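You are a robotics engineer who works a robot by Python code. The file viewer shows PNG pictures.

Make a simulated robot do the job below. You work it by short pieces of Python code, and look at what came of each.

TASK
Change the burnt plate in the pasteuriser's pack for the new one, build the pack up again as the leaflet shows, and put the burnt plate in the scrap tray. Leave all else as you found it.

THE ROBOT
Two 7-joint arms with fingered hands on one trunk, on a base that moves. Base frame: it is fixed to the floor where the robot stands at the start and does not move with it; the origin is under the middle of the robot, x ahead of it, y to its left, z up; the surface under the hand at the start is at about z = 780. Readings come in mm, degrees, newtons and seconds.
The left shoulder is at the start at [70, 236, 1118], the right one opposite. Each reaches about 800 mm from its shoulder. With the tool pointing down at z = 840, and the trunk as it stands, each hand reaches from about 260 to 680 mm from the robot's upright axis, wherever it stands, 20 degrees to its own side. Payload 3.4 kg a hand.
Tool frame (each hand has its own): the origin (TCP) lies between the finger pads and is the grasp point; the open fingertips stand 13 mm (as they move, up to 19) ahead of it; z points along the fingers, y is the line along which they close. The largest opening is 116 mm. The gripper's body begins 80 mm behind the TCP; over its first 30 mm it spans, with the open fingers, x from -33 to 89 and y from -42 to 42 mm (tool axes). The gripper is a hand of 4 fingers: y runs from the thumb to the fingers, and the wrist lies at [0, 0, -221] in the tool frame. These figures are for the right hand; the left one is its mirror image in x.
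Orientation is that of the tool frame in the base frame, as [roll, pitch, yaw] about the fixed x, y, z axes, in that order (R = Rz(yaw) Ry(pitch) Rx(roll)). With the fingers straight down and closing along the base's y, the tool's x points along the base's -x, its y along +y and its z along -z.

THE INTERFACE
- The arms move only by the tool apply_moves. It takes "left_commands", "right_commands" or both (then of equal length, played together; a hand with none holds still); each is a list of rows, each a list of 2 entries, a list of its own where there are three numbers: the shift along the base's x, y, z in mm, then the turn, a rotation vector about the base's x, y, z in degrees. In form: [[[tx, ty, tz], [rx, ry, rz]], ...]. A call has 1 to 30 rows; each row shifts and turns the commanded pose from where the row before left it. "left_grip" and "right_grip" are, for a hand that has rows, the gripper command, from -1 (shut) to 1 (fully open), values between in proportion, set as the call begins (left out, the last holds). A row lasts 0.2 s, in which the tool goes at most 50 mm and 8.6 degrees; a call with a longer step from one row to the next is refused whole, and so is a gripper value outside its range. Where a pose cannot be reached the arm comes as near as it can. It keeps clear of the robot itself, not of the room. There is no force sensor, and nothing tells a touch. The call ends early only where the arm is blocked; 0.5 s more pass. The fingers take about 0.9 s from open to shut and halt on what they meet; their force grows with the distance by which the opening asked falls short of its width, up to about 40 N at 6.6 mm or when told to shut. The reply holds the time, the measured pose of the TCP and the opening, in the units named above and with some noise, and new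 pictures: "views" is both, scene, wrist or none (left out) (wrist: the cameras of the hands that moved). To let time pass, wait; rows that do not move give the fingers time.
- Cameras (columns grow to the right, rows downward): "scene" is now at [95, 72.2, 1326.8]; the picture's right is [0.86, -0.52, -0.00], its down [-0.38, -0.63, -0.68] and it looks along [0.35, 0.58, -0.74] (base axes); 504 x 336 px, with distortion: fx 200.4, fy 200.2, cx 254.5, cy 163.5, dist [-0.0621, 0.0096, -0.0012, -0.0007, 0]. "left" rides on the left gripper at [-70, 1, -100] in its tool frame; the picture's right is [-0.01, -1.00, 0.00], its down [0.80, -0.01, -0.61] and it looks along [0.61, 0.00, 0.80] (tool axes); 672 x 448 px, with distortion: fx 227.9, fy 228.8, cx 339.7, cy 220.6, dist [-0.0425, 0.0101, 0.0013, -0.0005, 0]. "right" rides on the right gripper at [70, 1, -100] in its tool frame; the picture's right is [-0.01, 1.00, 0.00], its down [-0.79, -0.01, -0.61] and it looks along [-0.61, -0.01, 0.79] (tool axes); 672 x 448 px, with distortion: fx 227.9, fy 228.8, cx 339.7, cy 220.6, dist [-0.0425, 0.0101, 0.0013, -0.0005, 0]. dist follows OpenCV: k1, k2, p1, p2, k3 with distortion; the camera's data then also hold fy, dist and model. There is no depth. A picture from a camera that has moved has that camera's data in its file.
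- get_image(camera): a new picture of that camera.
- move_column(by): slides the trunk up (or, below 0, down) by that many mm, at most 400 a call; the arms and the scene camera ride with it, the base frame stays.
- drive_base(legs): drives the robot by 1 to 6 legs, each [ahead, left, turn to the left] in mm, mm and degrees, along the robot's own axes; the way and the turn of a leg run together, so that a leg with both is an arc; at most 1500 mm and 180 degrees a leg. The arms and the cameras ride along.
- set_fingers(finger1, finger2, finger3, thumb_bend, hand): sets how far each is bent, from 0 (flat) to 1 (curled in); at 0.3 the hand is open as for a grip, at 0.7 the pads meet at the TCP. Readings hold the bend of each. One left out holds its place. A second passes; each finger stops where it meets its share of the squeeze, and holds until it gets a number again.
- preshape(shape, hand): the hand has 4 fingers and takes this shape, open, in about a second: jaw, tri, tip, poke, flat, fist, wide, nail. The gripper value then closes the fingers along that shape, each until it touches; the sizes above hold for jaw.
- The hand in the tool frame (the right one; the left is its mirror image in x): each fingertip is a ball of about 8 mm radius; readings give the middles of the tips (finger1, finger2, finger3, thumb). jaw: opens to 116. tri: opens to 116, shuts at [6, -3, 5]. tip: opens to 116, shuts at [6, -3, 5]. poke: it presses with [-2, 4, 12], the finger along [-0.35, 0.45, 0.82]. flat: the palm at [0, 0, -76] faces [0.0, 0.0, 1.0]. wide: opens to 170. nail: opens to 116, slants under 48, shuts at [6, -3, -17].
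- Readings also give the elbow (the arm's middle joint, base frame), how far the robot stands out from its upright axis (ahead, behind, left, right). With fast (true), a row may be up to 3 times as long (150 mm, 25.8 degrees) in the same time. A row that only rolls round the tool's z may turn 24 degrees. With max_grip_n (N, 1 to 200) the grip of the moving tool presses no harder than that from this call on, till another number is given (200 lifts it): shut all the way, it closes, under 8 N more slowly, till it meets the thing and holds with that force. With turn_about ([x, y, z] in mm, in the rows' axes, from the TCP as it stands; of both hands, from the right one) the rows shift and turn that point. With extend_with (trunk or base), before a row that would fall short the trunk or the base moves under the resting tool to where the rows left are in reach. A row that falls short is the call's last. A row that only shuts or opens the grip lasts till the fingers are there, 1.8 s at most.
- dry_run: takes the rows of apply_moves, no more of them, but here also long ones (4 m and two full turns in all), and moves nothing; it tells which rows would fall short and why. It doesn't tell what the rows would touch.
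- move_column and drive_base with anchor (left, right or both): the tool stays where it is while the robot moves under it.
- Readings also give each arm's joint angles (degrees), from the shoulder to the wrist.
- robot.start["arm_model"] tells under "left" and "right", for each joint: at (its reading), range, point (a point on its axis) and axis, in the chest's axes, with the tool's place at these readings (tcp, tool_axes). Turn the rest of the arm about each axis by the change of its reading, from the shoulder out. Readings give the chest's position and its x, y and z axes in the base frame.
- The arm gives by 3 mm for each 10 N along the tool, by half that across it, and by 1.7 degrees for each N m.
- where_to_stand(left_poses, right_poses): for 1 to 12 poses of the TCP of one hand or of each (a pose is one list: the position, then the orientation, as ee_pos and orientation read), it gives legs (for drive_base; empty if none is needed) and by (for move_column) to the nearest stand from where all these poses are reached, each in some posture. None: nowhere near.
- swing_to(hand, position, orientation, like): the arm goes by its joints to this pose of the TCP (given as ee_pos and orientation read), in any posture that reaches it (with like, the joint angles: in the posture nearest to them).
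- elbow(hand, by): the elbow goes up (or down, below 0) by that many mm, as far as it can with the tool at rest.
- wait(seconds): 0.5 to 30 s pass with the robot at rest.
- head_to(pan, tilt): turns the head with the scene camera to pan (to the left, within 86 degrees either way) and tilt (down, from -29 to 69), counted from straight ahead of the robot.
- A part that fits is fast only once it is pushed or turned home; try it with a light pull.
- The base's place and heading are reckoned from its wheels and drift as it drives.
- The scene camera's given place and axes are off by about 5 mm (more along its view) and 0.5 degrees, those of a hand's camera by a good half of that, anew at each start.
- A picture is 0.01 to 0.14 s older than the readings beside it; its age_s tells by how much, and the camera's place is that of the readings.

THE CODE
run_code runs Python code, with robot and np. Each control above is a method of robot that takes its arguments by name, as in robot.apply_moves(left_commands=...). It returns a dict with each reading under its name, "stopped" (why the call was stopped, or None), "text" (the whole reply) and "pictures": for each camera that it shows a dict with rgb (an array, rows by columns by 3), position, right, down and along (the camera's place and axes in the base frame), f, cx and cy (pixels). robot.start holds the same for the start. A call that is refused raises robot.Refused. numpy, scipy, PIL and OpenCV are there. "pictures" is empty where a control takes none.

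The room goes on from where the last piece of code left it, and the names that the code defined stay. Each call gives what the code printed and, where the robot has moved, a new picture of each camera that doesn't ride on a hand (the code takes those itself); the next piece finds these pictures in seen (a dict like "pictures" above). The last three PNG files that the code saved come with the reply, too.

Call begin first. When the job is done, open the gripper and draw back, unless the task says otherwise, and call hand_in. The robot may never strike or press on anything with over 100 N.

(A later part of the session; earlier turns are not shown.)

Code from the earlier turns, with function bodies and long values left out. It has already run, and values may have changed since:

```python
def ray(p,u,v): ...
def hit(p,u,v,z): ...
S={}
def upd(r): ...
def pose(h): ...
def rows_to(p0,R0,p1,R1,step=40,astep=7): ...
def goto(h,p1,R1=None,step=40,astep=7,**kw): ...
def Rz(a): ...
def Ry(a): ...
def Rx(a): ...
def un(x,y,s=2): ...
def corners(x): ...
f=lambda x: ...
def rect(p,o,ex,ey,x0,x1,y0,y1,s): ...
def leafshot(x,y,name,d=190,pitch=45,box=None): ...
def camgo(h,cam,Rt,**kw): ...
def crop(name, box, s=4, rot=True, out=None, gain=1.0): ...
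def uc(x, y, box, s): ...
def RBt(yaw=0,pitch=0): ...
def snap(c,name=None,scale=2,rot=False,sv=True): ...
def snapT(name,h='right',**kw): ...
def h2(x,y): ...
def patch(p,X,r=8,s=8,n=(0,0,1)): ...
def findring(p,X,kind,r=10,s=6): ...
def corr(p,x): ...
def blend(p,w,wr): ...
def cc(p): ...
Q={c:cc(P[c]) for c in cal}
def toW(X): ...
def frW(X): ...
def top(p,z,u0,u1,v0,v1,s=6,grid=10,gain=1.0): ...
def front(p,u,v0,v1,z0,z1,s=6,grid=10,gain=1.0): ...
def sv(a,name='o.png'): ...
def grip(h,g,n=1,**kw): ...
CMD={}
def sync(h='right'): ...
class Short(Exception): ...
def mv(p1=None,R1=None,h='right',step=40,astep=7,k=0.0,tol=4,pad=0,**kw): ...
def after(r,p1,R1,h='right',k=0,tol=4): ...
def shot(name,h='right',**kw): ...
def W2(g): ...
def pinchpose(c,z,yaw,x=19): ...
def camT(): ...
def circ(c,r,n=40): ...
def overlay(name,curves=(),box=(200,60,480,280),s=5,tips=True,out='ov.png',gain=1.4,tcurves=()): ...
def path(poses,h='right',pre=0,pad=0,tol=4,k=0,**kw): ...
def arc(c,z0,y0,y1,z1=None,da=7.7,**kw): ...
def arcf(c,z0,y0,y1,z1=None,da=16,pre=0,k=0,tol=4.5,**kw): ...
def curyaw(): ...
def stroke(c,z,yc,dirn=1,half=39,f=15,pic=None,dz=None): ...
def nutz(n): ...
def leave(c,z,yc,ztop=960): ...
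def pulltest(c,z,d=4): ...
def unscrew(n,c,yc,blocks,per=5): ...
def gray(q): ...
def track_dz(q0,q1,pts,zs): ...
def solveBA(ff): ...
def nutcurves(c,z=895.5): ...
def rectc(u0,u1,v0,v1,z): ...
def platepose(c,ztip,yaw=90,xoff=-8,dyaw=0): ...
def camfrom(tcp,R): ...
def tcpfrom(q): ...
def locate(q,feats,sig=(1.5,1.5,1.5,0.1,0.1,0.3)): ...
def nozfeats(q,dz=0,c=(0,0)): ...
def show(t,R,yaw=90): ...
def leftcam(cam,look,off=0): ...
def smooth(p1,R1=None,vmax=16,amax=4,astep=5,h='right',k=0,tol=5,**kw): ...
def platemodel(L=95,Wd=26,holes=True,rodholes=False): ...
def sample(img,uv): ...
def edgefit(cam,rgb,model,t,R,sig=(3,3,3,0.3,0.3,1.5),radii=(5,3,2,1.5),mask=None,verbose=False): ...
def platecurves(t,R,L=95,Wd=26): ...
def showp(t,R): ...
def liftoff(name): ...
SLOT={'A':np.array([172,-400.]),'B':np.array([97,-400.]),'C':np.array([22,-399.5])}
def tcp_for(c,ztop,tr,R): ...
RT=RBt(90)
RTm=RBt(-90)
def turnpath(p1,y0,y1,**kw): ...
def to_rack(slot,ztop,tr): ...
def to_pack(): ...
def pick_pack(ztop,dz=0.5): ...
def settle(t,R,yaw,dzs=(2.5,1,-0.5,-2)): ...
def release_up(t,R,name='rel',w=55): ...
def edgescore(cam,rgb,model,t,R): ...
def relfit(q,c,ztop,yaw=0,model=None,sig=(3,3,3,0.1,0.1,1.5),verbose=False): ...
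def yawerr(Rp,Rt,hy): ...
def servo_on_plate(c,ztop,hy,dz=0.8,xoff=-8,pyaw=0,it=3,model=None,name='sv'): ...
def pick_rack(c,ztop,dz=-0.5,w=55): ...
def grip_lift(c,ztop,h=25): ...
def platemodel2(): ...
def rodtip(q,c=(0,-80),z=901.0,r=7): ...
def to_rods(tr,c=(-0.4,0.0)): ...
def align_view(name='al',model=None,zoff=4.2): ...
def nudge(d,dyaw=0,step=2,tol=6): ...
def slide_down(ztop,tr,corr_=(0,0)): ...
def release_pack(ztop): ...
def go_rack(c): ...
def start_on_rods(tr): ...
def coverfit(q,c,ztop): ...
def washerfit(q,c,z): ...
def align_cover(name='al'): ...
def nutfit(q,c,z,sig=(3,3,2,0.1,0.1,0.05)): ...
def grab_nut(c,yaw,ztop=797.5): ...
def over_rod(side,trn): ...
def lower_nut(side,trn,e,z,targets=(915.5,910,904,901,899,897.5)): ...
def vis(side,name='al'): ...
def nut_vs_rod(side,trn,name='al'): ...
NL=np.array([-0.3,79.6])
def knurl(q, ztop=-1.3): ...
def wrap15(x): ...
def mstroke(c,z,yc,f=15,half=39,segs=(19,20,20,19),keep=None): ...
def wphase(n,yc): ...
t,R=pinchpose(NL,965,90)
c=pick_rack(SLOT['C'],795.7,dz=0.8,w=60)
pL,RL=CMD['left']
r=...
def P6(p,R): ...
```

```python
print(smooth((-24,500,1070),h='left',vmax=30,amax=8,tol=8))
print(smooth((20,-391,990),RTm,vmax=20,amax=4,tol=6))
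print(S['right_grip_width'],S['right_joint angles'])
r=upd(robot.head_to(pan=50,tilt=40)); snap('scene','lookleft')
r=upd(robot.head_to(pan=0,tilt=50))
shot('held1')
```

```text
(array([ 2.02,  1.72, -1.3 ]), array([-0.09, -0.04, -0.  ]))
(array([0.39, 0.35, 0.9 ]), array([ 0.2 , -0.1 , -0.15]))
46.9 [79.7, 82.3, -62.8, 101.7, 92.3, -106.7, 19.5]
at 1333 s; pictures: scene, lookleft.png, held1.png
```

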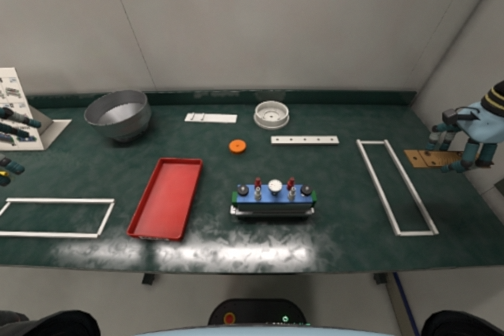

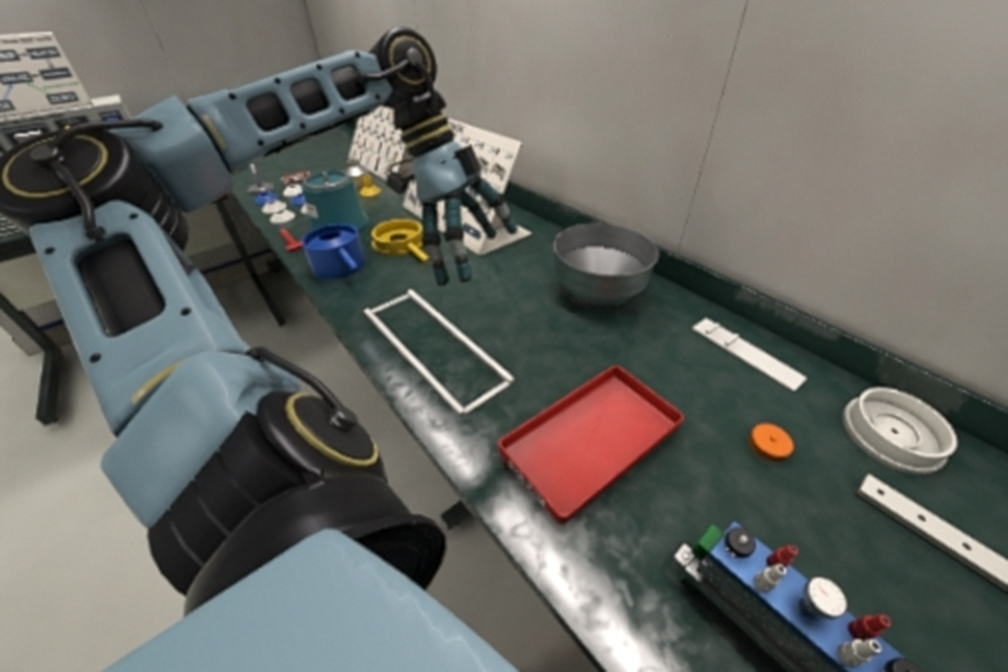

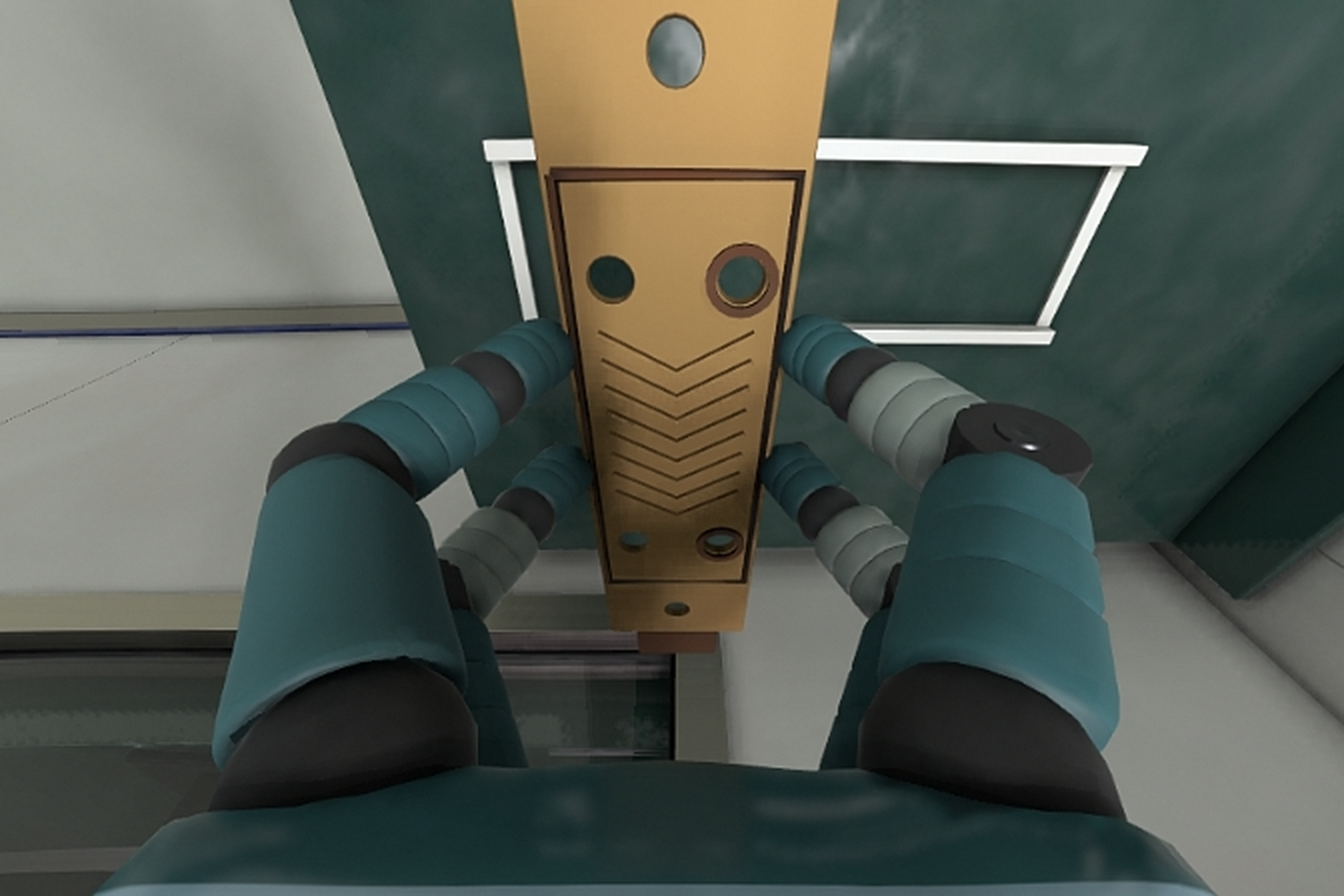

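```python
p0,R0=CMD['right']
rows=rows_to(p0,R0,frW((20,-250,990)),RBt(-2.7),40,5)
print(len(rows)); print(robot.dry_run(right_commands=rows)['text'])
rows2=rows+rows_to(frW((20,-250,990)),RBt(-2.7),frW((40,-30,990)),RBt(-2.7))+rows_to(frW((40,-30,990)),RBt(-2.7),frW((40,-30,797)),RBt(-2.7))
print(len(rows2)); print(robot.dry_run(right_commands=rows2)['text'])
```

```text
18
every row is in reach
right fingertips at the last pose, as now bent (base frame): [[478.0, 200.0, 986.0], [514.0, 212.0, 987.0], [533.0, 152.0, 986.0], [498.0, 141.0, 987.0]]
29
every row is in reach
right fingertips at the last pose, as now bent (base frame): [[418.0, 413.0, 793.0], [454.0, 425.0, 794.0], [473.0, 365.0, 793.0], [438.0, 353.0, 794.0]]
at 1333 s; pictures: scene
```

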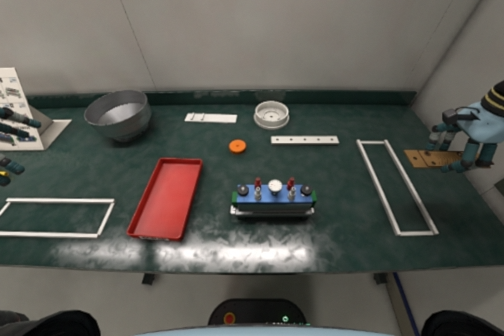

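```python
print(turnpath((20,-250,990),-90,-2.7,tol=6))
print(S['right_grip_width'],S['right_joint angles'],S['stands out'])
r=upd(robot.drive_base(legs=[[0,320,0]])); print(r['text'])
CMD['right']=sync(); CMD['left']=pose('left')
print(show(*CMD['right'],yaw=-2.7), toW(CMD['left'][0]))
q=snap('scene','sc_tray')
sv(top(q,805,-200,300,-200,560,s=1.5,grid=50),'tray_top')
```

```text
(array([1.01, 2.17, 1.3 ]), array([ 0.11,  0.19, -0.25]))
46.9 [81.5, 68.3, -64.2, 114.2, 94.8, -107.5, -41.0] [469.0, 263.0, 586.0, 551.0]
time: 1340.3
left_ee_pos: [89.5, 1151.7, 1070.5]
left_orientation: [179.9, -23.1, -44.4]
left_grip_width: 115.8
left_shape: jaw
left_bend: [0.3, 0.3, 0.3, 0.3]
left_fingertips: [[-18.9, 66.0, 5.0], [19.5, 66.4, 4.4], [19.1, -65.1, 5.3], [-18.9, -65.7, 4.7]]
left_joint angles: [33.0, 113.3, -24.3, 96.4, -47.8, 89.2, 23.0]
left_elbow: [-233.9, 1068.8, 1223.5]
right_ee_pos: [395.0, 464.4, 989.7]
right_orientation: [179.7, -0.3, -162.5]
right_grip_width: 46.9
right_shape: jaw
right_bend: [0.54, 0.54, 0.54, 0.54]
right_fingertips: [[19.9, 32.6, 5.5], [-19.6, 31.1, 4.0], [-19.5, -31.2, 4.4], [17.8, -30.9, 3.7]]
right_joint angles: [81.4, 68.4, -64.2, 114.2, 94.8, -107.4, -41.1]
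right_elbow: [250.6, 209.3, 1118.5]
trunk travel left (down, up): [-632.0, 308.0]
robot x, y, heading: [-104.0, 593.3, 20.3]
stands out: [469.0, 263.0, 583.0, 554.0]
chest position: [-97.4, 591.8, 1124.9]
chest axes: [[0.9363, 0.3511, -0.0018], [-0.3511, 0.9363, 0.0017], [0.0022, -0.0009, 1.0]]
head pan, tilt: [0.1, 50.0]
([19.93, 58.96, 989.74], [0.31, 0.23, -0.72]) [ -19.73  810.43 1070.5 ]
Traceback (most recent call last):
  File "code115", line 7, in <module>
    sv(top(q,805,-200,300,-200,560,s=1.5,grid=50),'tray_top')
    ~~^^^^^^^^^^^^^^^^^^^^^^^^^^^^^^^^^^^^^^^^^^^^^^^^^^^^^^^
  File "code24", line 32, in sv
    def sv(a,name='o.png'): Image.fromarray(a).save(name)
                            ~~~~~~~~~~~~~~~~~~~~~~~^^^^^^
ValueError: unknown file extension:
at 1340 s; pictures: scene, sc_tray.png
```

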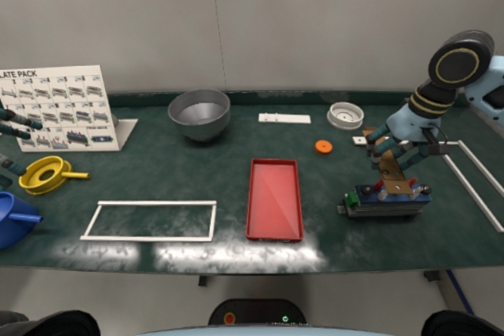

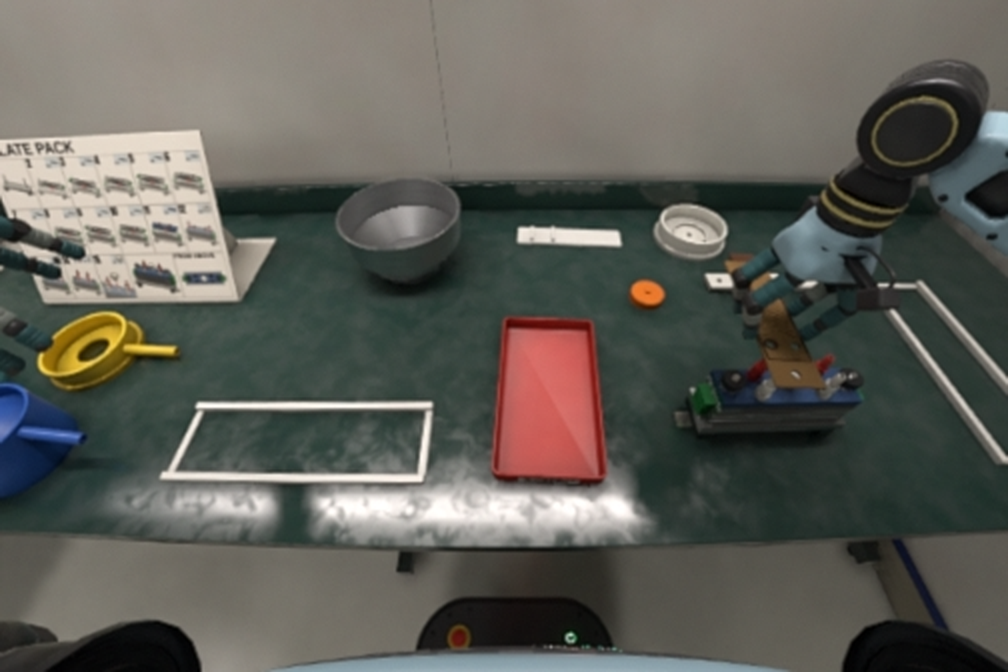

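```python
RY=RBt(-2.7)
sv(top(q,805,-200,300,-200,560,s=1.5,grid=50),'tray_top.png')
p0,R0=CMD['right']
print(robot.dry_run(right_commands=rows_to(p0,R0,frW((-30,200,990)),RY)+rows_to(frW((-30,200,990)),RY,frW((-30,220,900)),RY))['text'])
print(smooth((-30,200,990),RY,vmax=25,amax=5,tol=6))
q1=shot('tray_a')
print(S['right_grip_width'],S['right_joint angles'])
```

```text
every row is in reach
right fingertips at the last pose, as now bent (base frame): [[262.0, 623.0, 896.0], [298.0, 633.0, 897.0], [317.0, 575.0, 896.0], [282.0, 563.0, 897.0]]
(array([-1.4 ,  1.96,  1.7 ]), array([-0.09,  0.3 , -0.25]))
46.9 [90.3, 50.7, -73.3, 124.8, 100.2, -103.7, -12.0]
at 1343 s; pictures: scene, tray_top.png, tray_a.png
```

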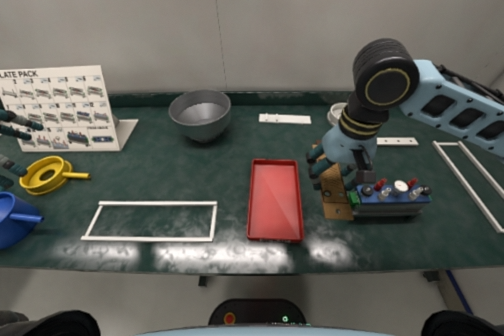

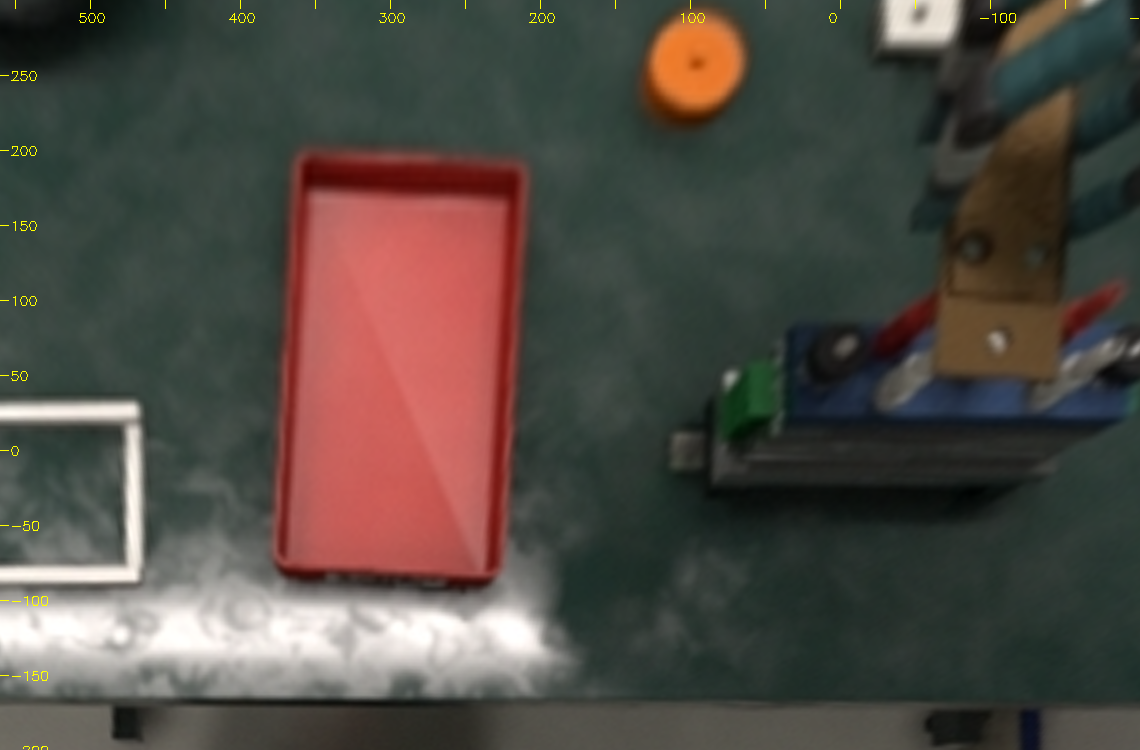

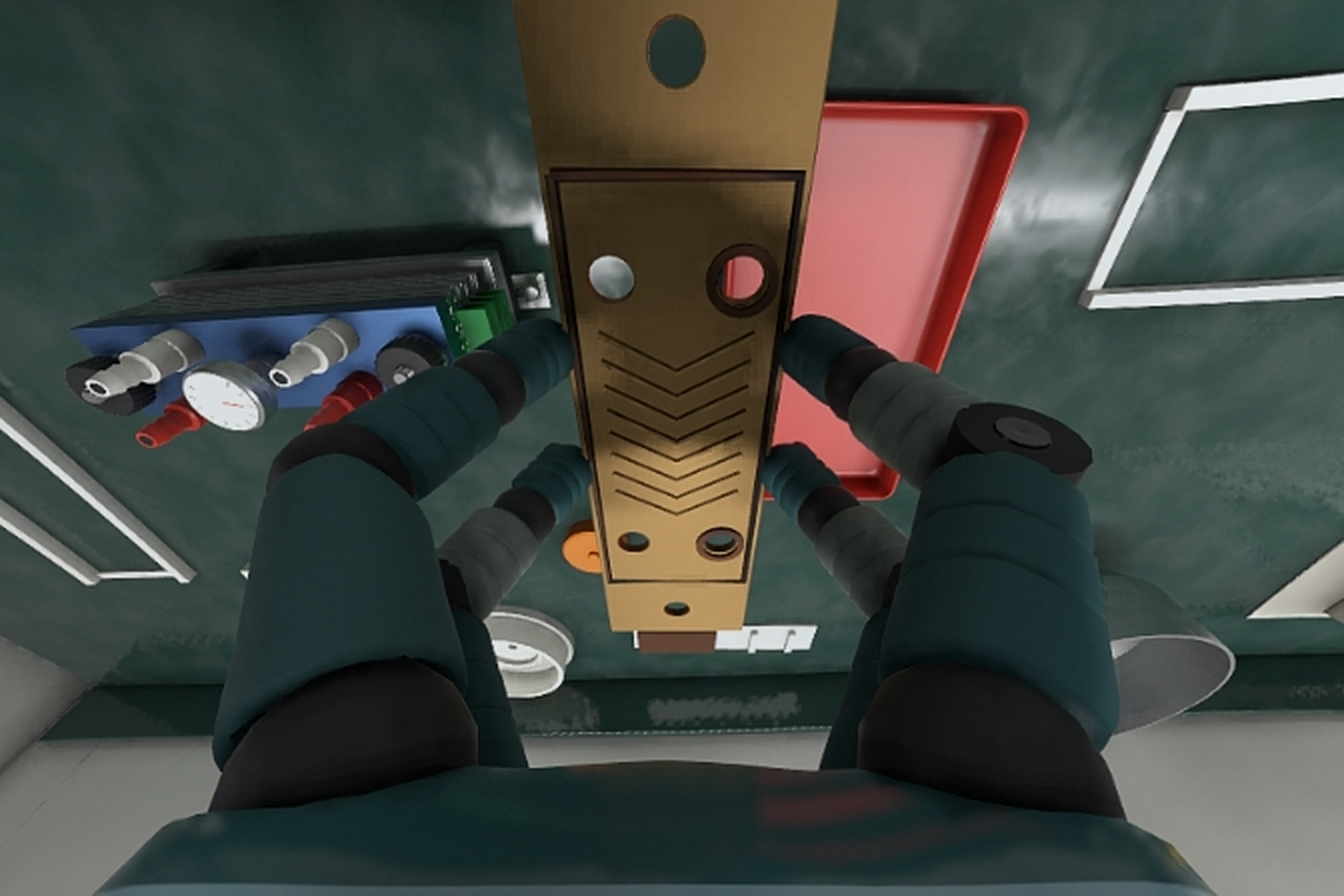

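```python
p0,R0=CMD['right']
tg=(50,295,990)
rows=rows_to(p0,R0,frW(tg),RY)+rows_to(frW(tg),RY,frW((50,295,795)),RY)
print(robot.dry_run(right_commands=rows)['text'])
print(smooth(tg,RY,vmax=25,amax=5,tol=6))
q2=shot('tray_b',sv=False)
print(smooth((50,295,900),RY,vmax=20,amax=5,tol=6))
q3=shot('tray_c')
print(S['right_grip_width'],S['right_joint angles'])
sv(np.hstack([top(x,805,-130,240,180,420,s=2,grid=10) for x in (q1,q2,q3)]),'tray_top.png')
```

```text
every row is in reach
right fingertips at the last pose, as now bent (base frame): [[310.0, 721.0, 790.0], [346.0, 732.0, 791.0], [366.0, 673.0, 790.0], [331.0, 662.0, 791.0]]
(array([-1.52,  2.3 , -0.1 ]), array([-0.19,  0.11, -0.15]))
(array([-1.05,  1.58, -0.1 ]), array([-0.2 ,  0.01, -0.15]))
46.9 [85.2, 27.6, -84.4, 100.4, 86.2, -94.2, -15.1]
at 1348 s; pictures: scene, tray_c.png, tray_top.png
```

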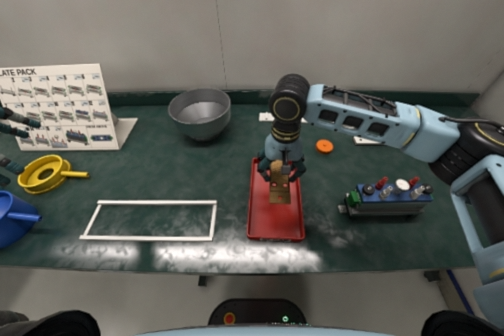

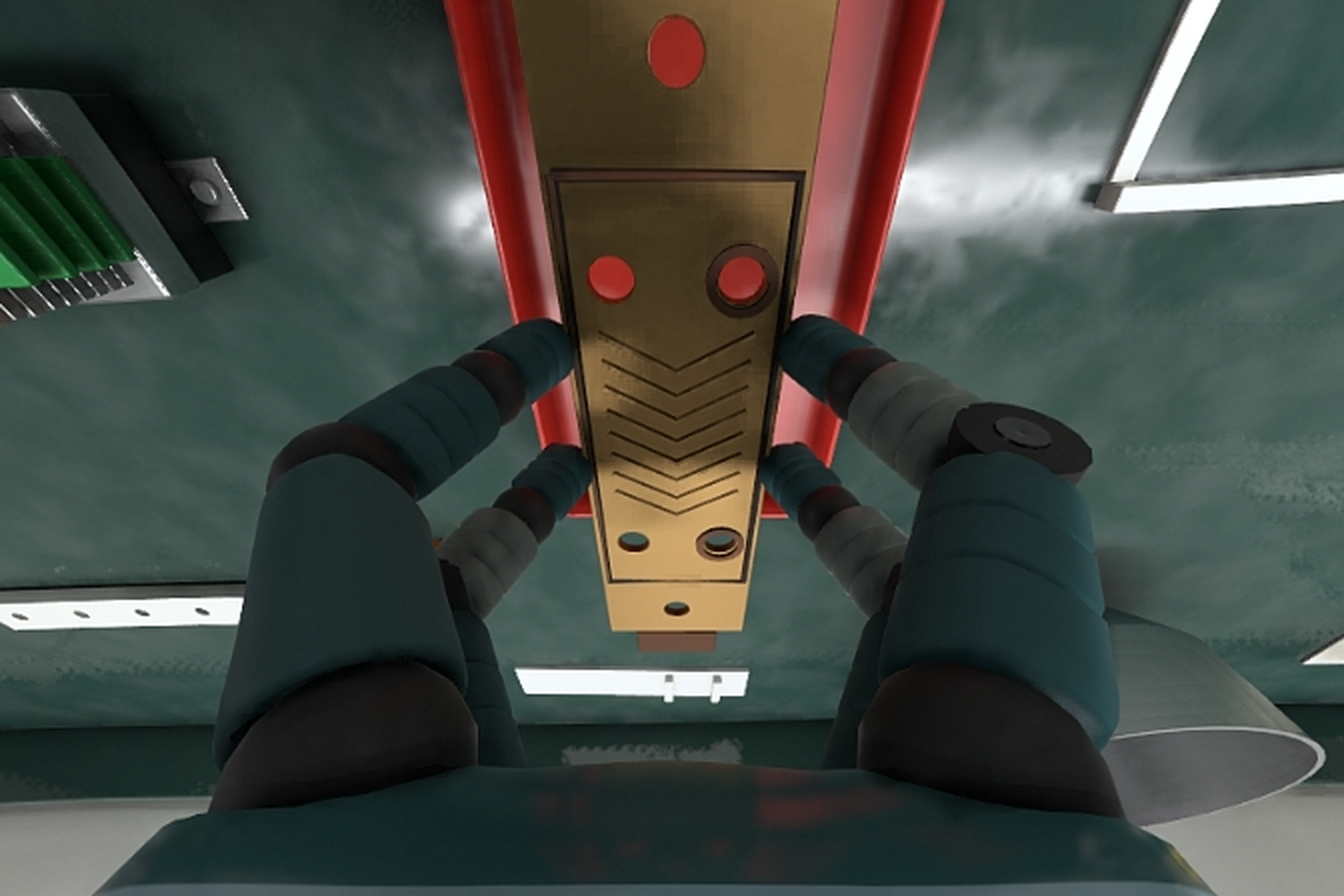

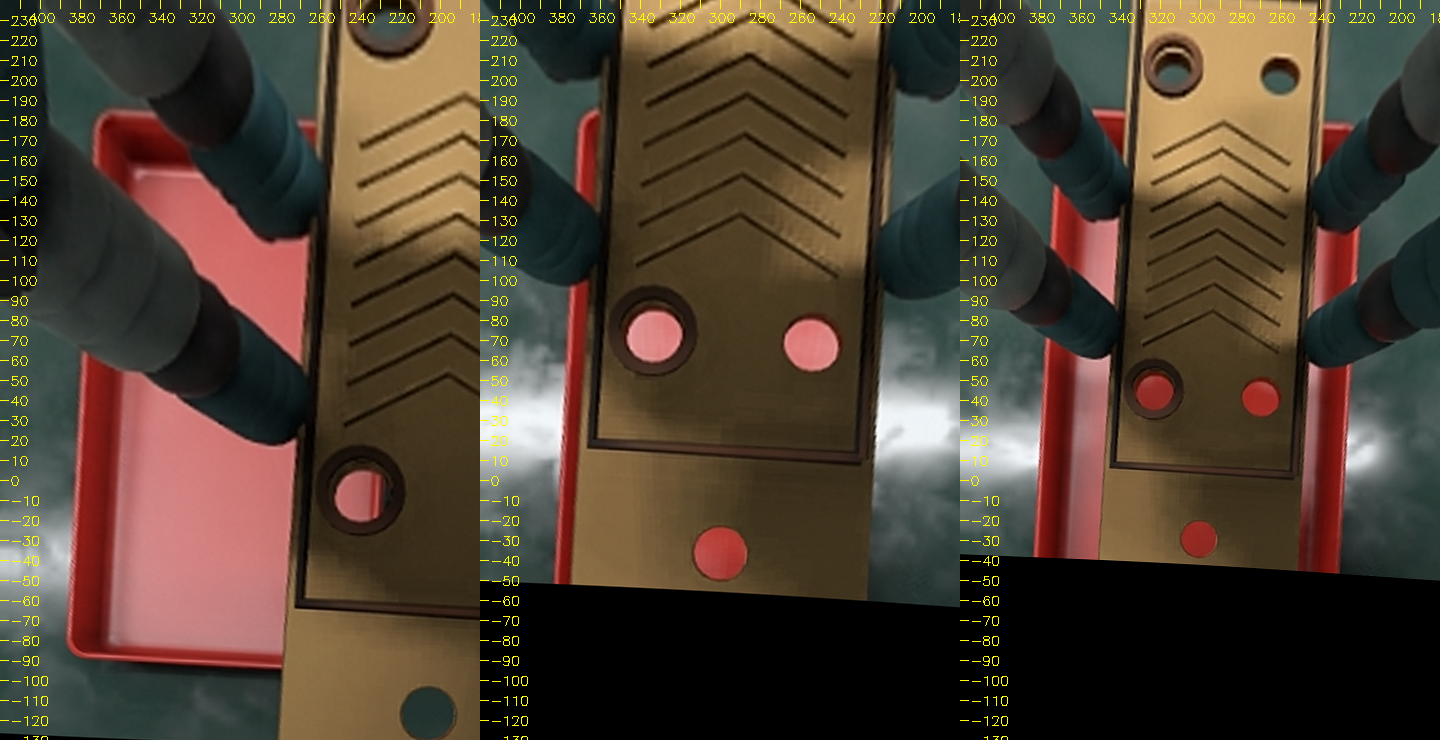

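```python
p,R=sync(); tw=toW(p); print(tw)
zt=tw[2]-5.26
for nm,(x,y) in dict(endL=(611,630),endR=(744,630),tabL=(638,651),tabR=(715,651),holeFar=(677,608),holeNear=(676,52)).items():
    print(nm,np.round(toW(hit(q3,x/2-0.25,y/2-0.25,zt)),1))
```

```text
[ 49.13 296.73 899.19]
endL [151.1 264.7 893.9]
endR [153.8 317.7 893.9]
tabL [167.8 273.7 893.9]
tabR [169.4 306.1 893.9]
holeFar [137.  291.9 893.9]
holeNear [-23.1 301.3 893.9]
at 1348 s; pictures: none, as the robot has not moved
```

```python
print(smooth((30,301,850),RY,vmax=16,amax=4,tol=5,k=0))
q4=shot('tray_d',sv=False)
print(smooth((30,301,812),RY,vmax=10,amax=3,tol=5,k=0))
q5=shot('tray_e')
print(show(*sync(),yaw=-2.7),S['right_grip_width'],S['right_joint angles'])
snap('scene','sc2')
sv(np.hstack([top(x,783,-130,240,180,420,s=2,grid=10) for x in (q1,q3,q4,q5)]),'tray_top.png')
```

```text
(array([-0.4 ,  1.82, -0.7 ]), array([-0.2 ,  0.01, -0.15]))
(array([-0.28,  0.17, -0.6 ]), array([-0.2 ,  0.01, -0.15]))
([29.43, 301.21, 812.09], [-0.21, 0.03, -0.11]) 46.9 [76.5, 27.5, -90.3, 102.0, 76.7, -86.2, -12.5]
at 1352 s; pictures: scene, tray_e.png, sc2.png, tray_top.png
```

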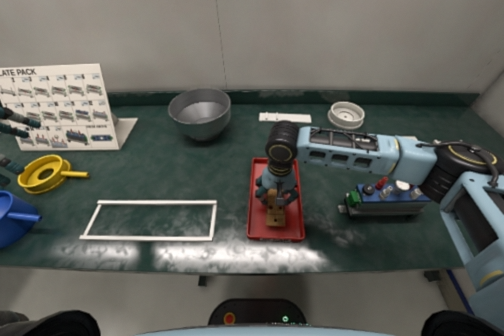

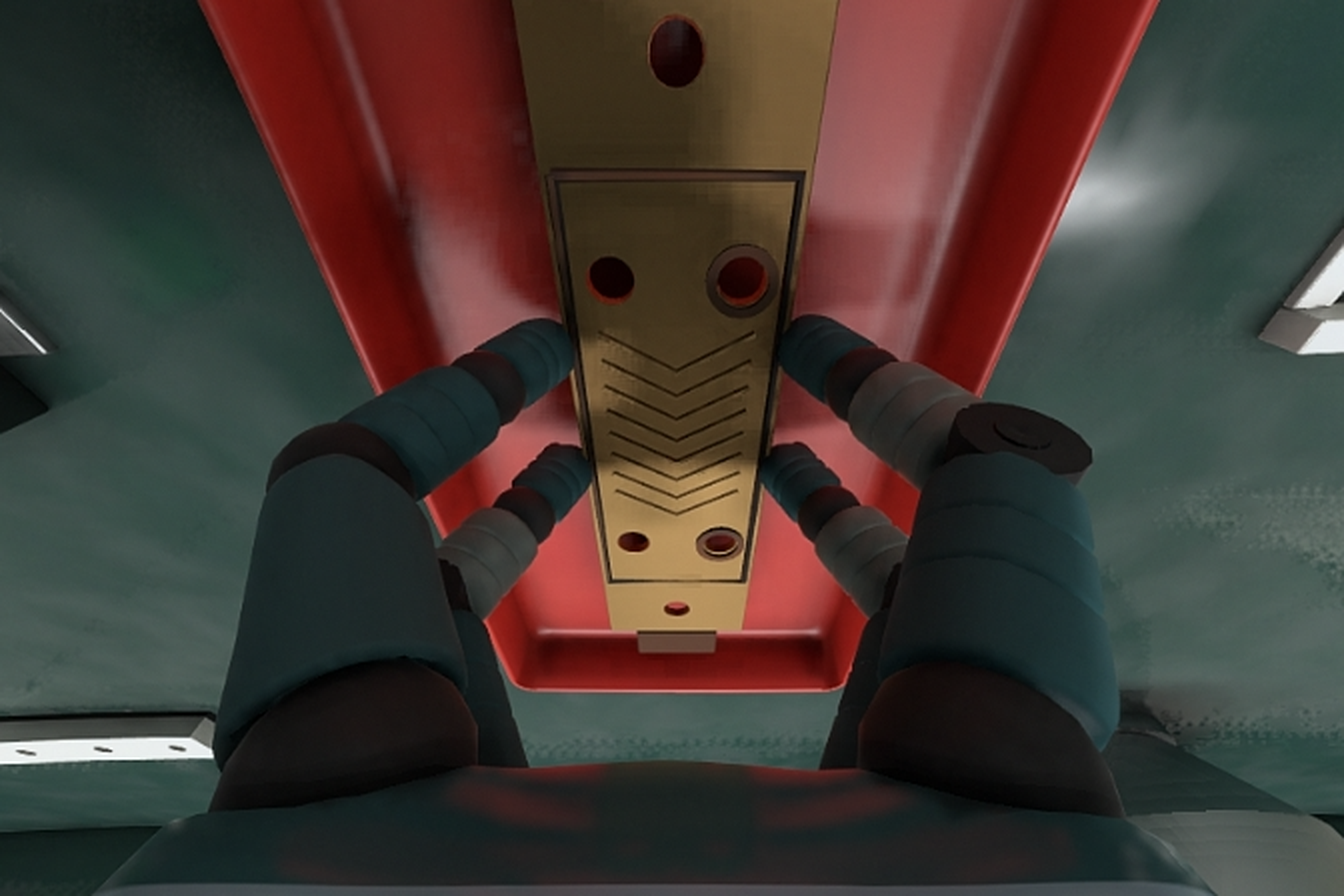

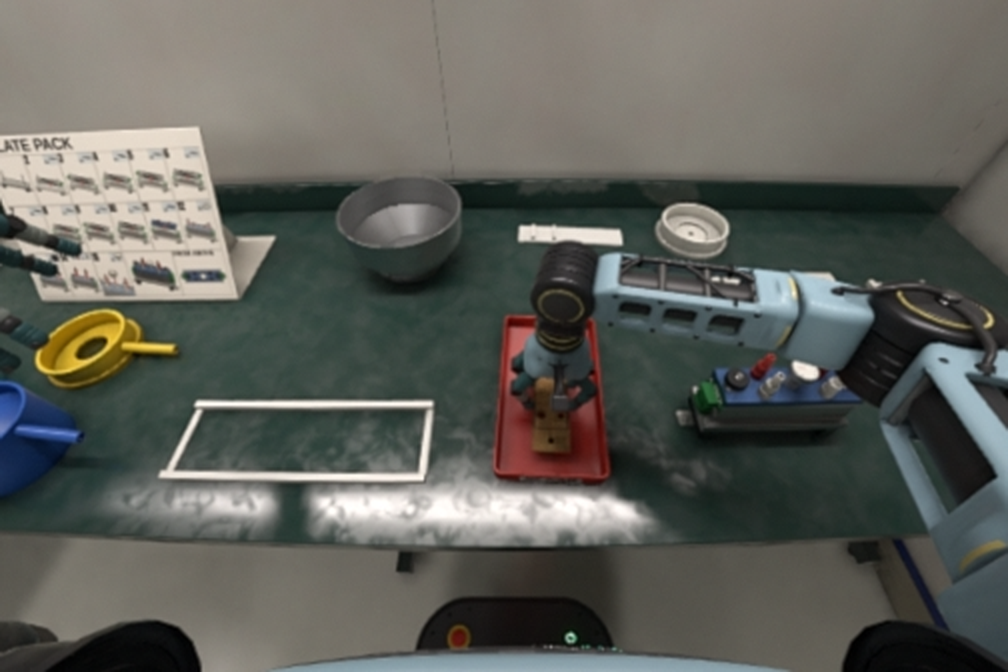

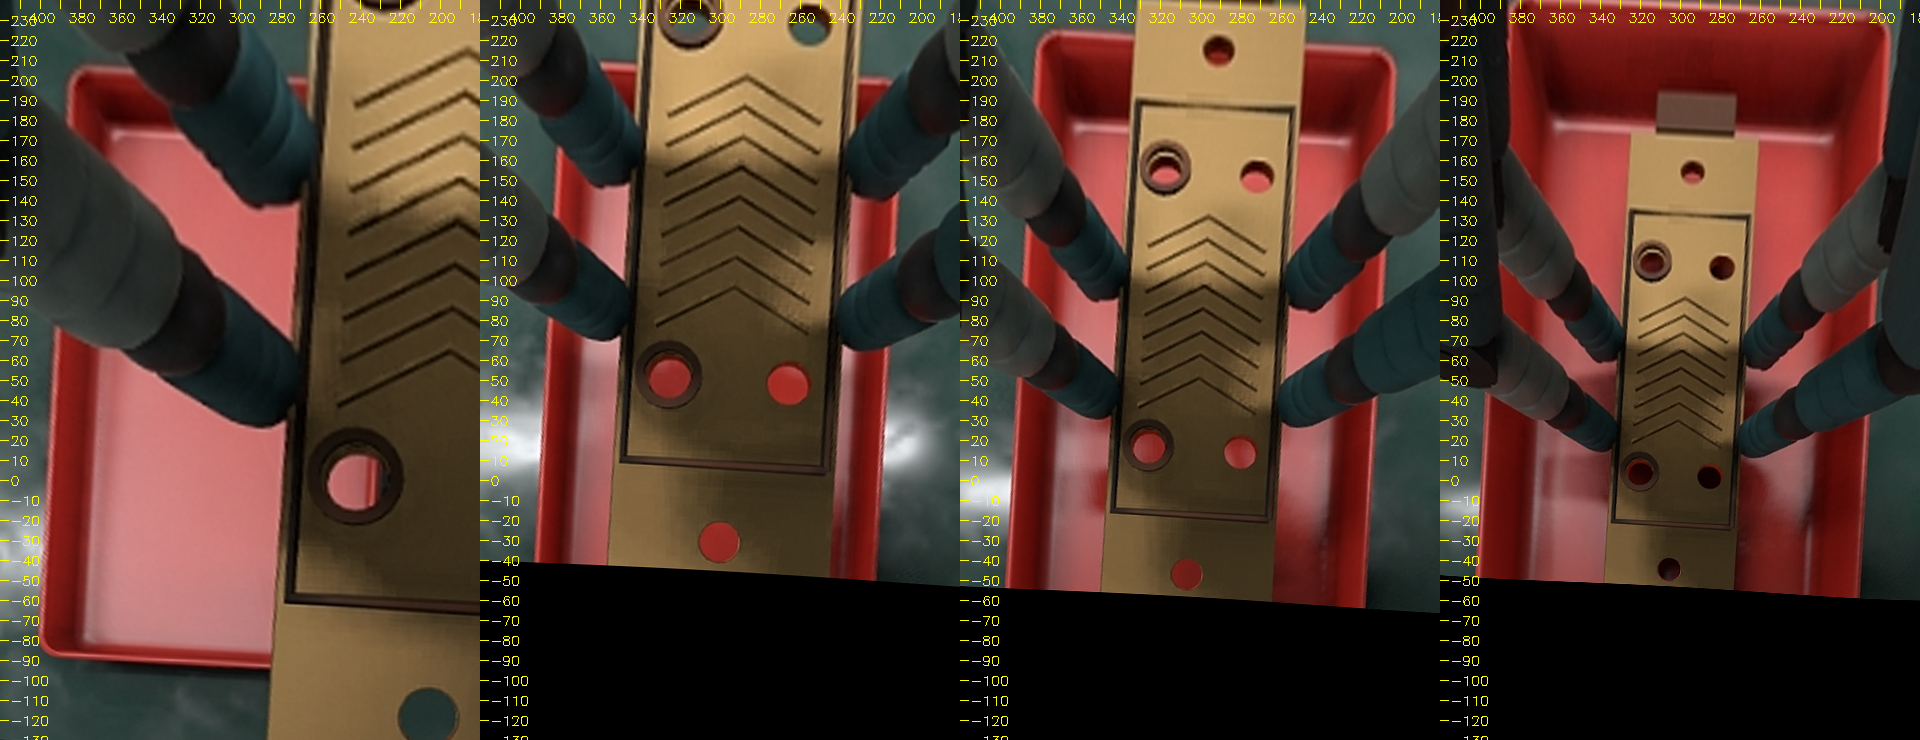

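```python
print(toW(S['right_elbow']))
for z in (804,800,797.5):
    print(z,mv((30,301,z),RY,step=4,tol=4))
    print(show(*sync(),yaw=-2.7),S['right_grip_width'],toW(S['right_elbow']))
q6=shot('tray_f')
```

```text
[ -79.26   17.16 1062.7 ]
804 (array([-1.1 ,  0.26, -0.3 ]), array([-0.3 ,  0.01, -0.15]))
([29.05, 301.41, 803.86], [-0.26, -0.05, -0.15]) 46.9 [ -80.83   16.69 1058.3 ]
800 (array([-1.13,  2.42, -0.5 ]), array([-0.3 ,  0.01, -0.15]))
([29.79, 303.23, 800.01], [-0.23, -0.03, -0.15]) 46.9 [ -84.34   17.6  1058.3 ]
797.5 (array([-0.08,  1.26,  0.  ]), array([-0.2 ,  0.01, -0.15]))
([30.34, 301.85, 798.32], [-0.21, -0.06, -0.14]) 46.9 [ -78.2    16.86 1052.7 ]
at 1354 s; pictures: scene, tray_f.png
```

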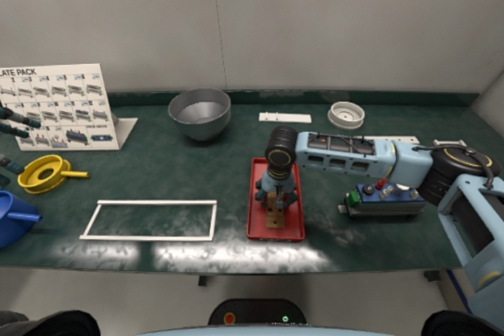

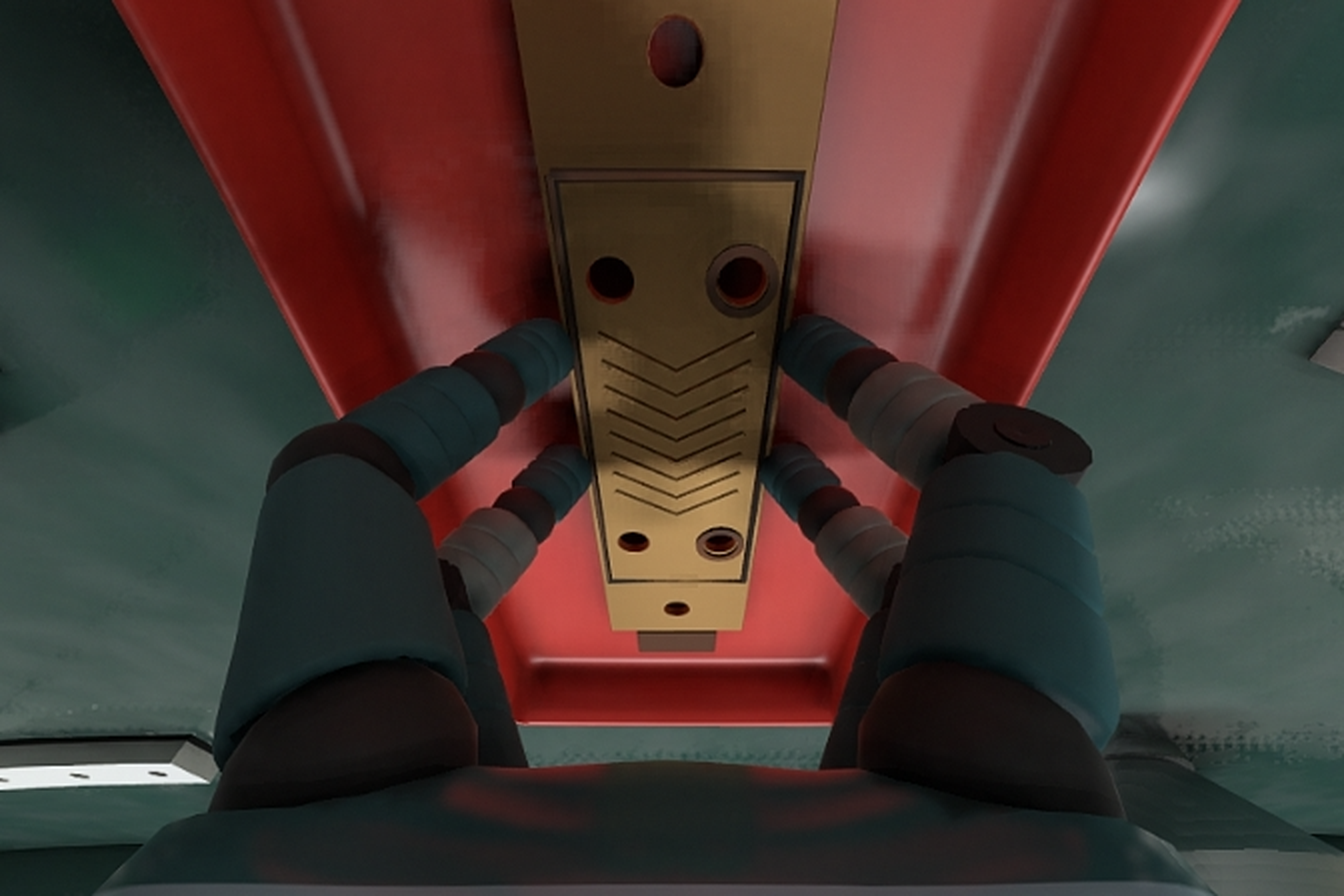

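```python
print(mv((30,301,796),RY,step=4,tol=4)); print(show(*sync(),yaw=-2.7),S['right_grip_width'])
grip('right',W2(58)); print(S['right_grip_width'],show(*sync(),yaw=-2.7))
q7=shot('tray_g')
tw=toW(sync()[0])
a=ray(q7,*(np.array([676,52])/2)); 
```

```text
(array([0.09, 1.42, 1.3 ]), array([-0.1 ,  0.  , -0.05]))
([30.3, 302.93, 797.59], [-0.04, 0.03, -0.07]) 46.9
57.1 ([29.75, 302.0, 797.94], [-0.19, -0.04, -0.15])
at 1355 s; pictures: scene, tray_g.png
```

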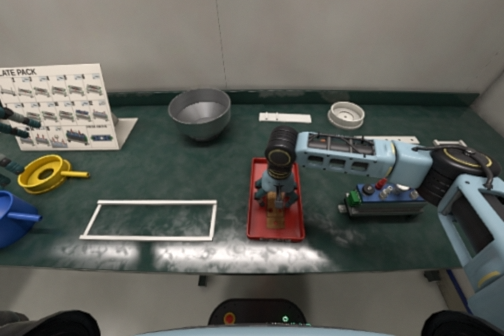

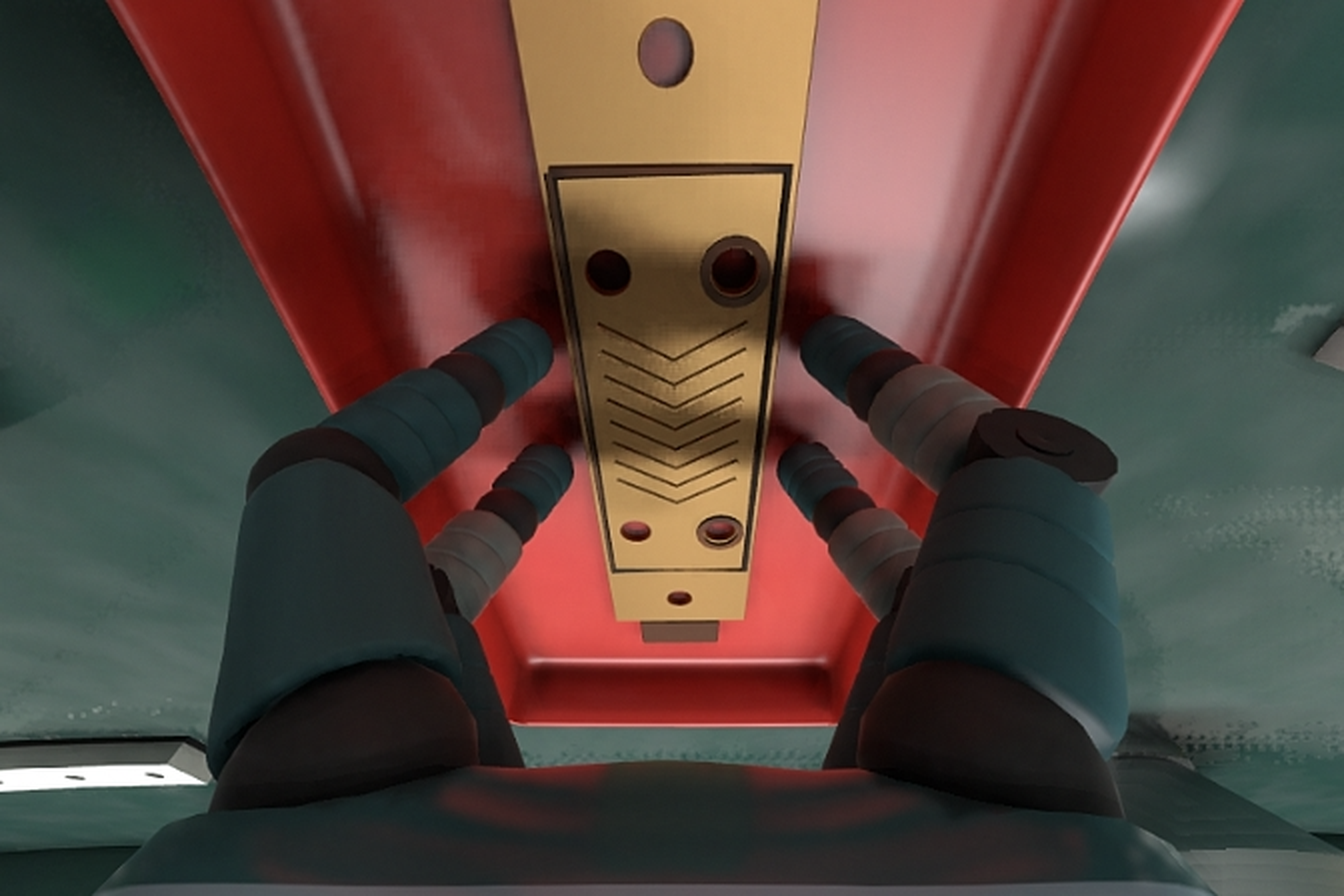

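```python
print(mv((30,301,815),RY,step=6,tol=5))
print(smooth((30,301,990),RY,vmax=25,amax=5,tol=6))
grip('right',1)
q8=shot('tray_h')
p0,R0=CMD['right']
for tg,Rr in [((-100,290,900),RBt(-2.7,0)),((-120,290,930),RBt(-2.7,0)),((-130,220,900),RBt(10,0))]:
    print(tg,robot.dry_run(right_commands=rows_to(p0,R0,frW(tg),Rr))['text'])
```

```text
(array([ 0.08,  0.56, -0.4 ]), array([-0.3 , -0.09, -0.15]))
(array([-1.31,  3.34, -0.3 ]), array([-0.3 ,  0.01, -0.15]))
(-100, 290, 900) every row is in reach
right fingertips at the last pose, as now bent (base frame): [[161.0, 695.0, 895.0], [197.0, 706.0, 895.0], [238.0, 582.0, 895.0], [203.0, 570.0, 896.0]]
(-120, 290, 930) every row is in reach
right fingertips at the last pose, as now bent (base frame): [[142.0, 688.0, 925.0], [179.0, 699.0, 925.0], [220.0, 575.0, 925.0], [185.0, 563.0, 926.0]]
(-130, 220, 900) right hand would fall short: row 6 (row 6: joint 4 at its end (1 is at the shoulder); short by 13.0 mm and 1.0 degrees; the last pose is in reach with the trunk moved by -100.0 mm; with extend_with the robot looks for a place from which the rows are in reach)
right fingertips at the last pose, as now bent (base frame): [[146.0, 610.0, 895.0], [179.0, 628.0, 895.0], [247.0, 516.0, 895.0], [215.0, 497.0, 896.0]]
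at 1360 s; pictures: scene, tray_h.png
```

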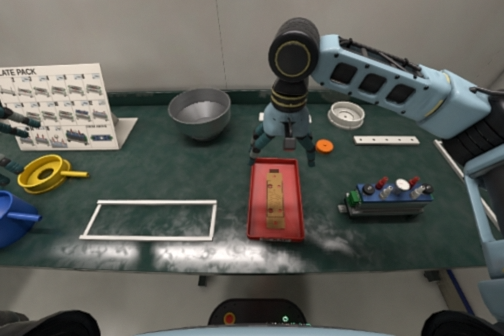

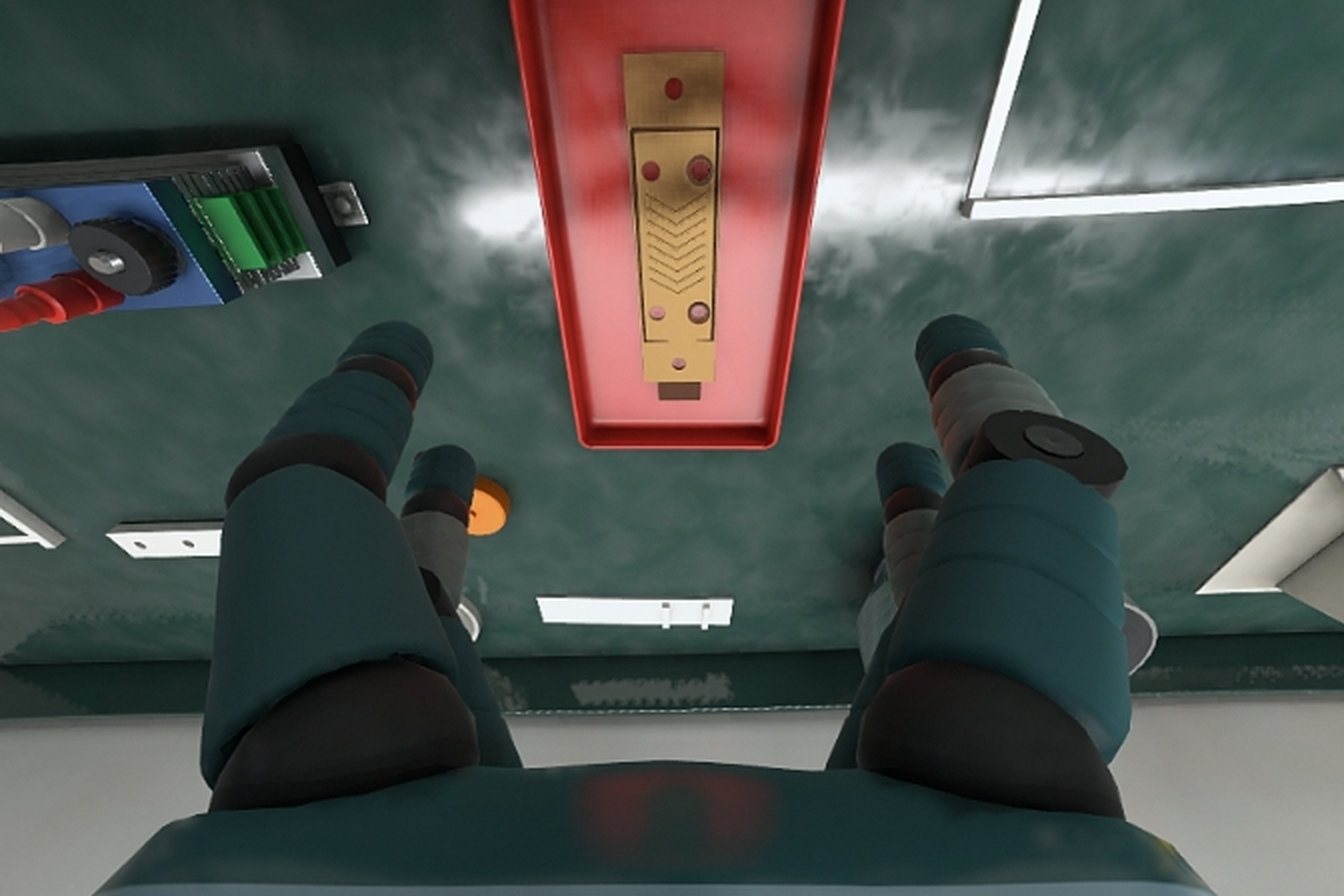

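```python
p0,R0=CMD['right']
tg=(-115,300,900)
rows=rows_to(p0,R0,frW(tg),RY)+rows_to(frW(tg),RY,frW((-115,300,850)),RY)
t=robot.dry_run(right_commands=rows)['text']; print(t)
assert 'every row' in t
print(smooth(tg,RY,vmax=25,amax=5,tol=8))
print(smooth((-115,300,855),RY,vmax=16,amax=4,tol=8))
q9=shot('label',rot=True)
print(toW(S['right_elbow']),S['right_joint angles'])
```

```text
every row is in reach
right fingertips at the last pose, as now bent (base frame): [[143.0, 699.0, 845.0], [180.0, 710.0, 845.0], [221.0, 586.0, 845.0], [186.0, 574.0, 846.0]]
(array([-0.38,  2.55,  1.8 ]), array([-0.3 , -0.09, -0.15]))
(array([0.12, 2.46, 1.  ]), array([-0.3 ,  0.01, -0.15]))
[ -81.81   -1.25 1082.5 ] [82.4, 31.8, -92.3, 133.7, 80.9, -90.1, 14.5]
at 1364 s; pictures: scene, label.png
```

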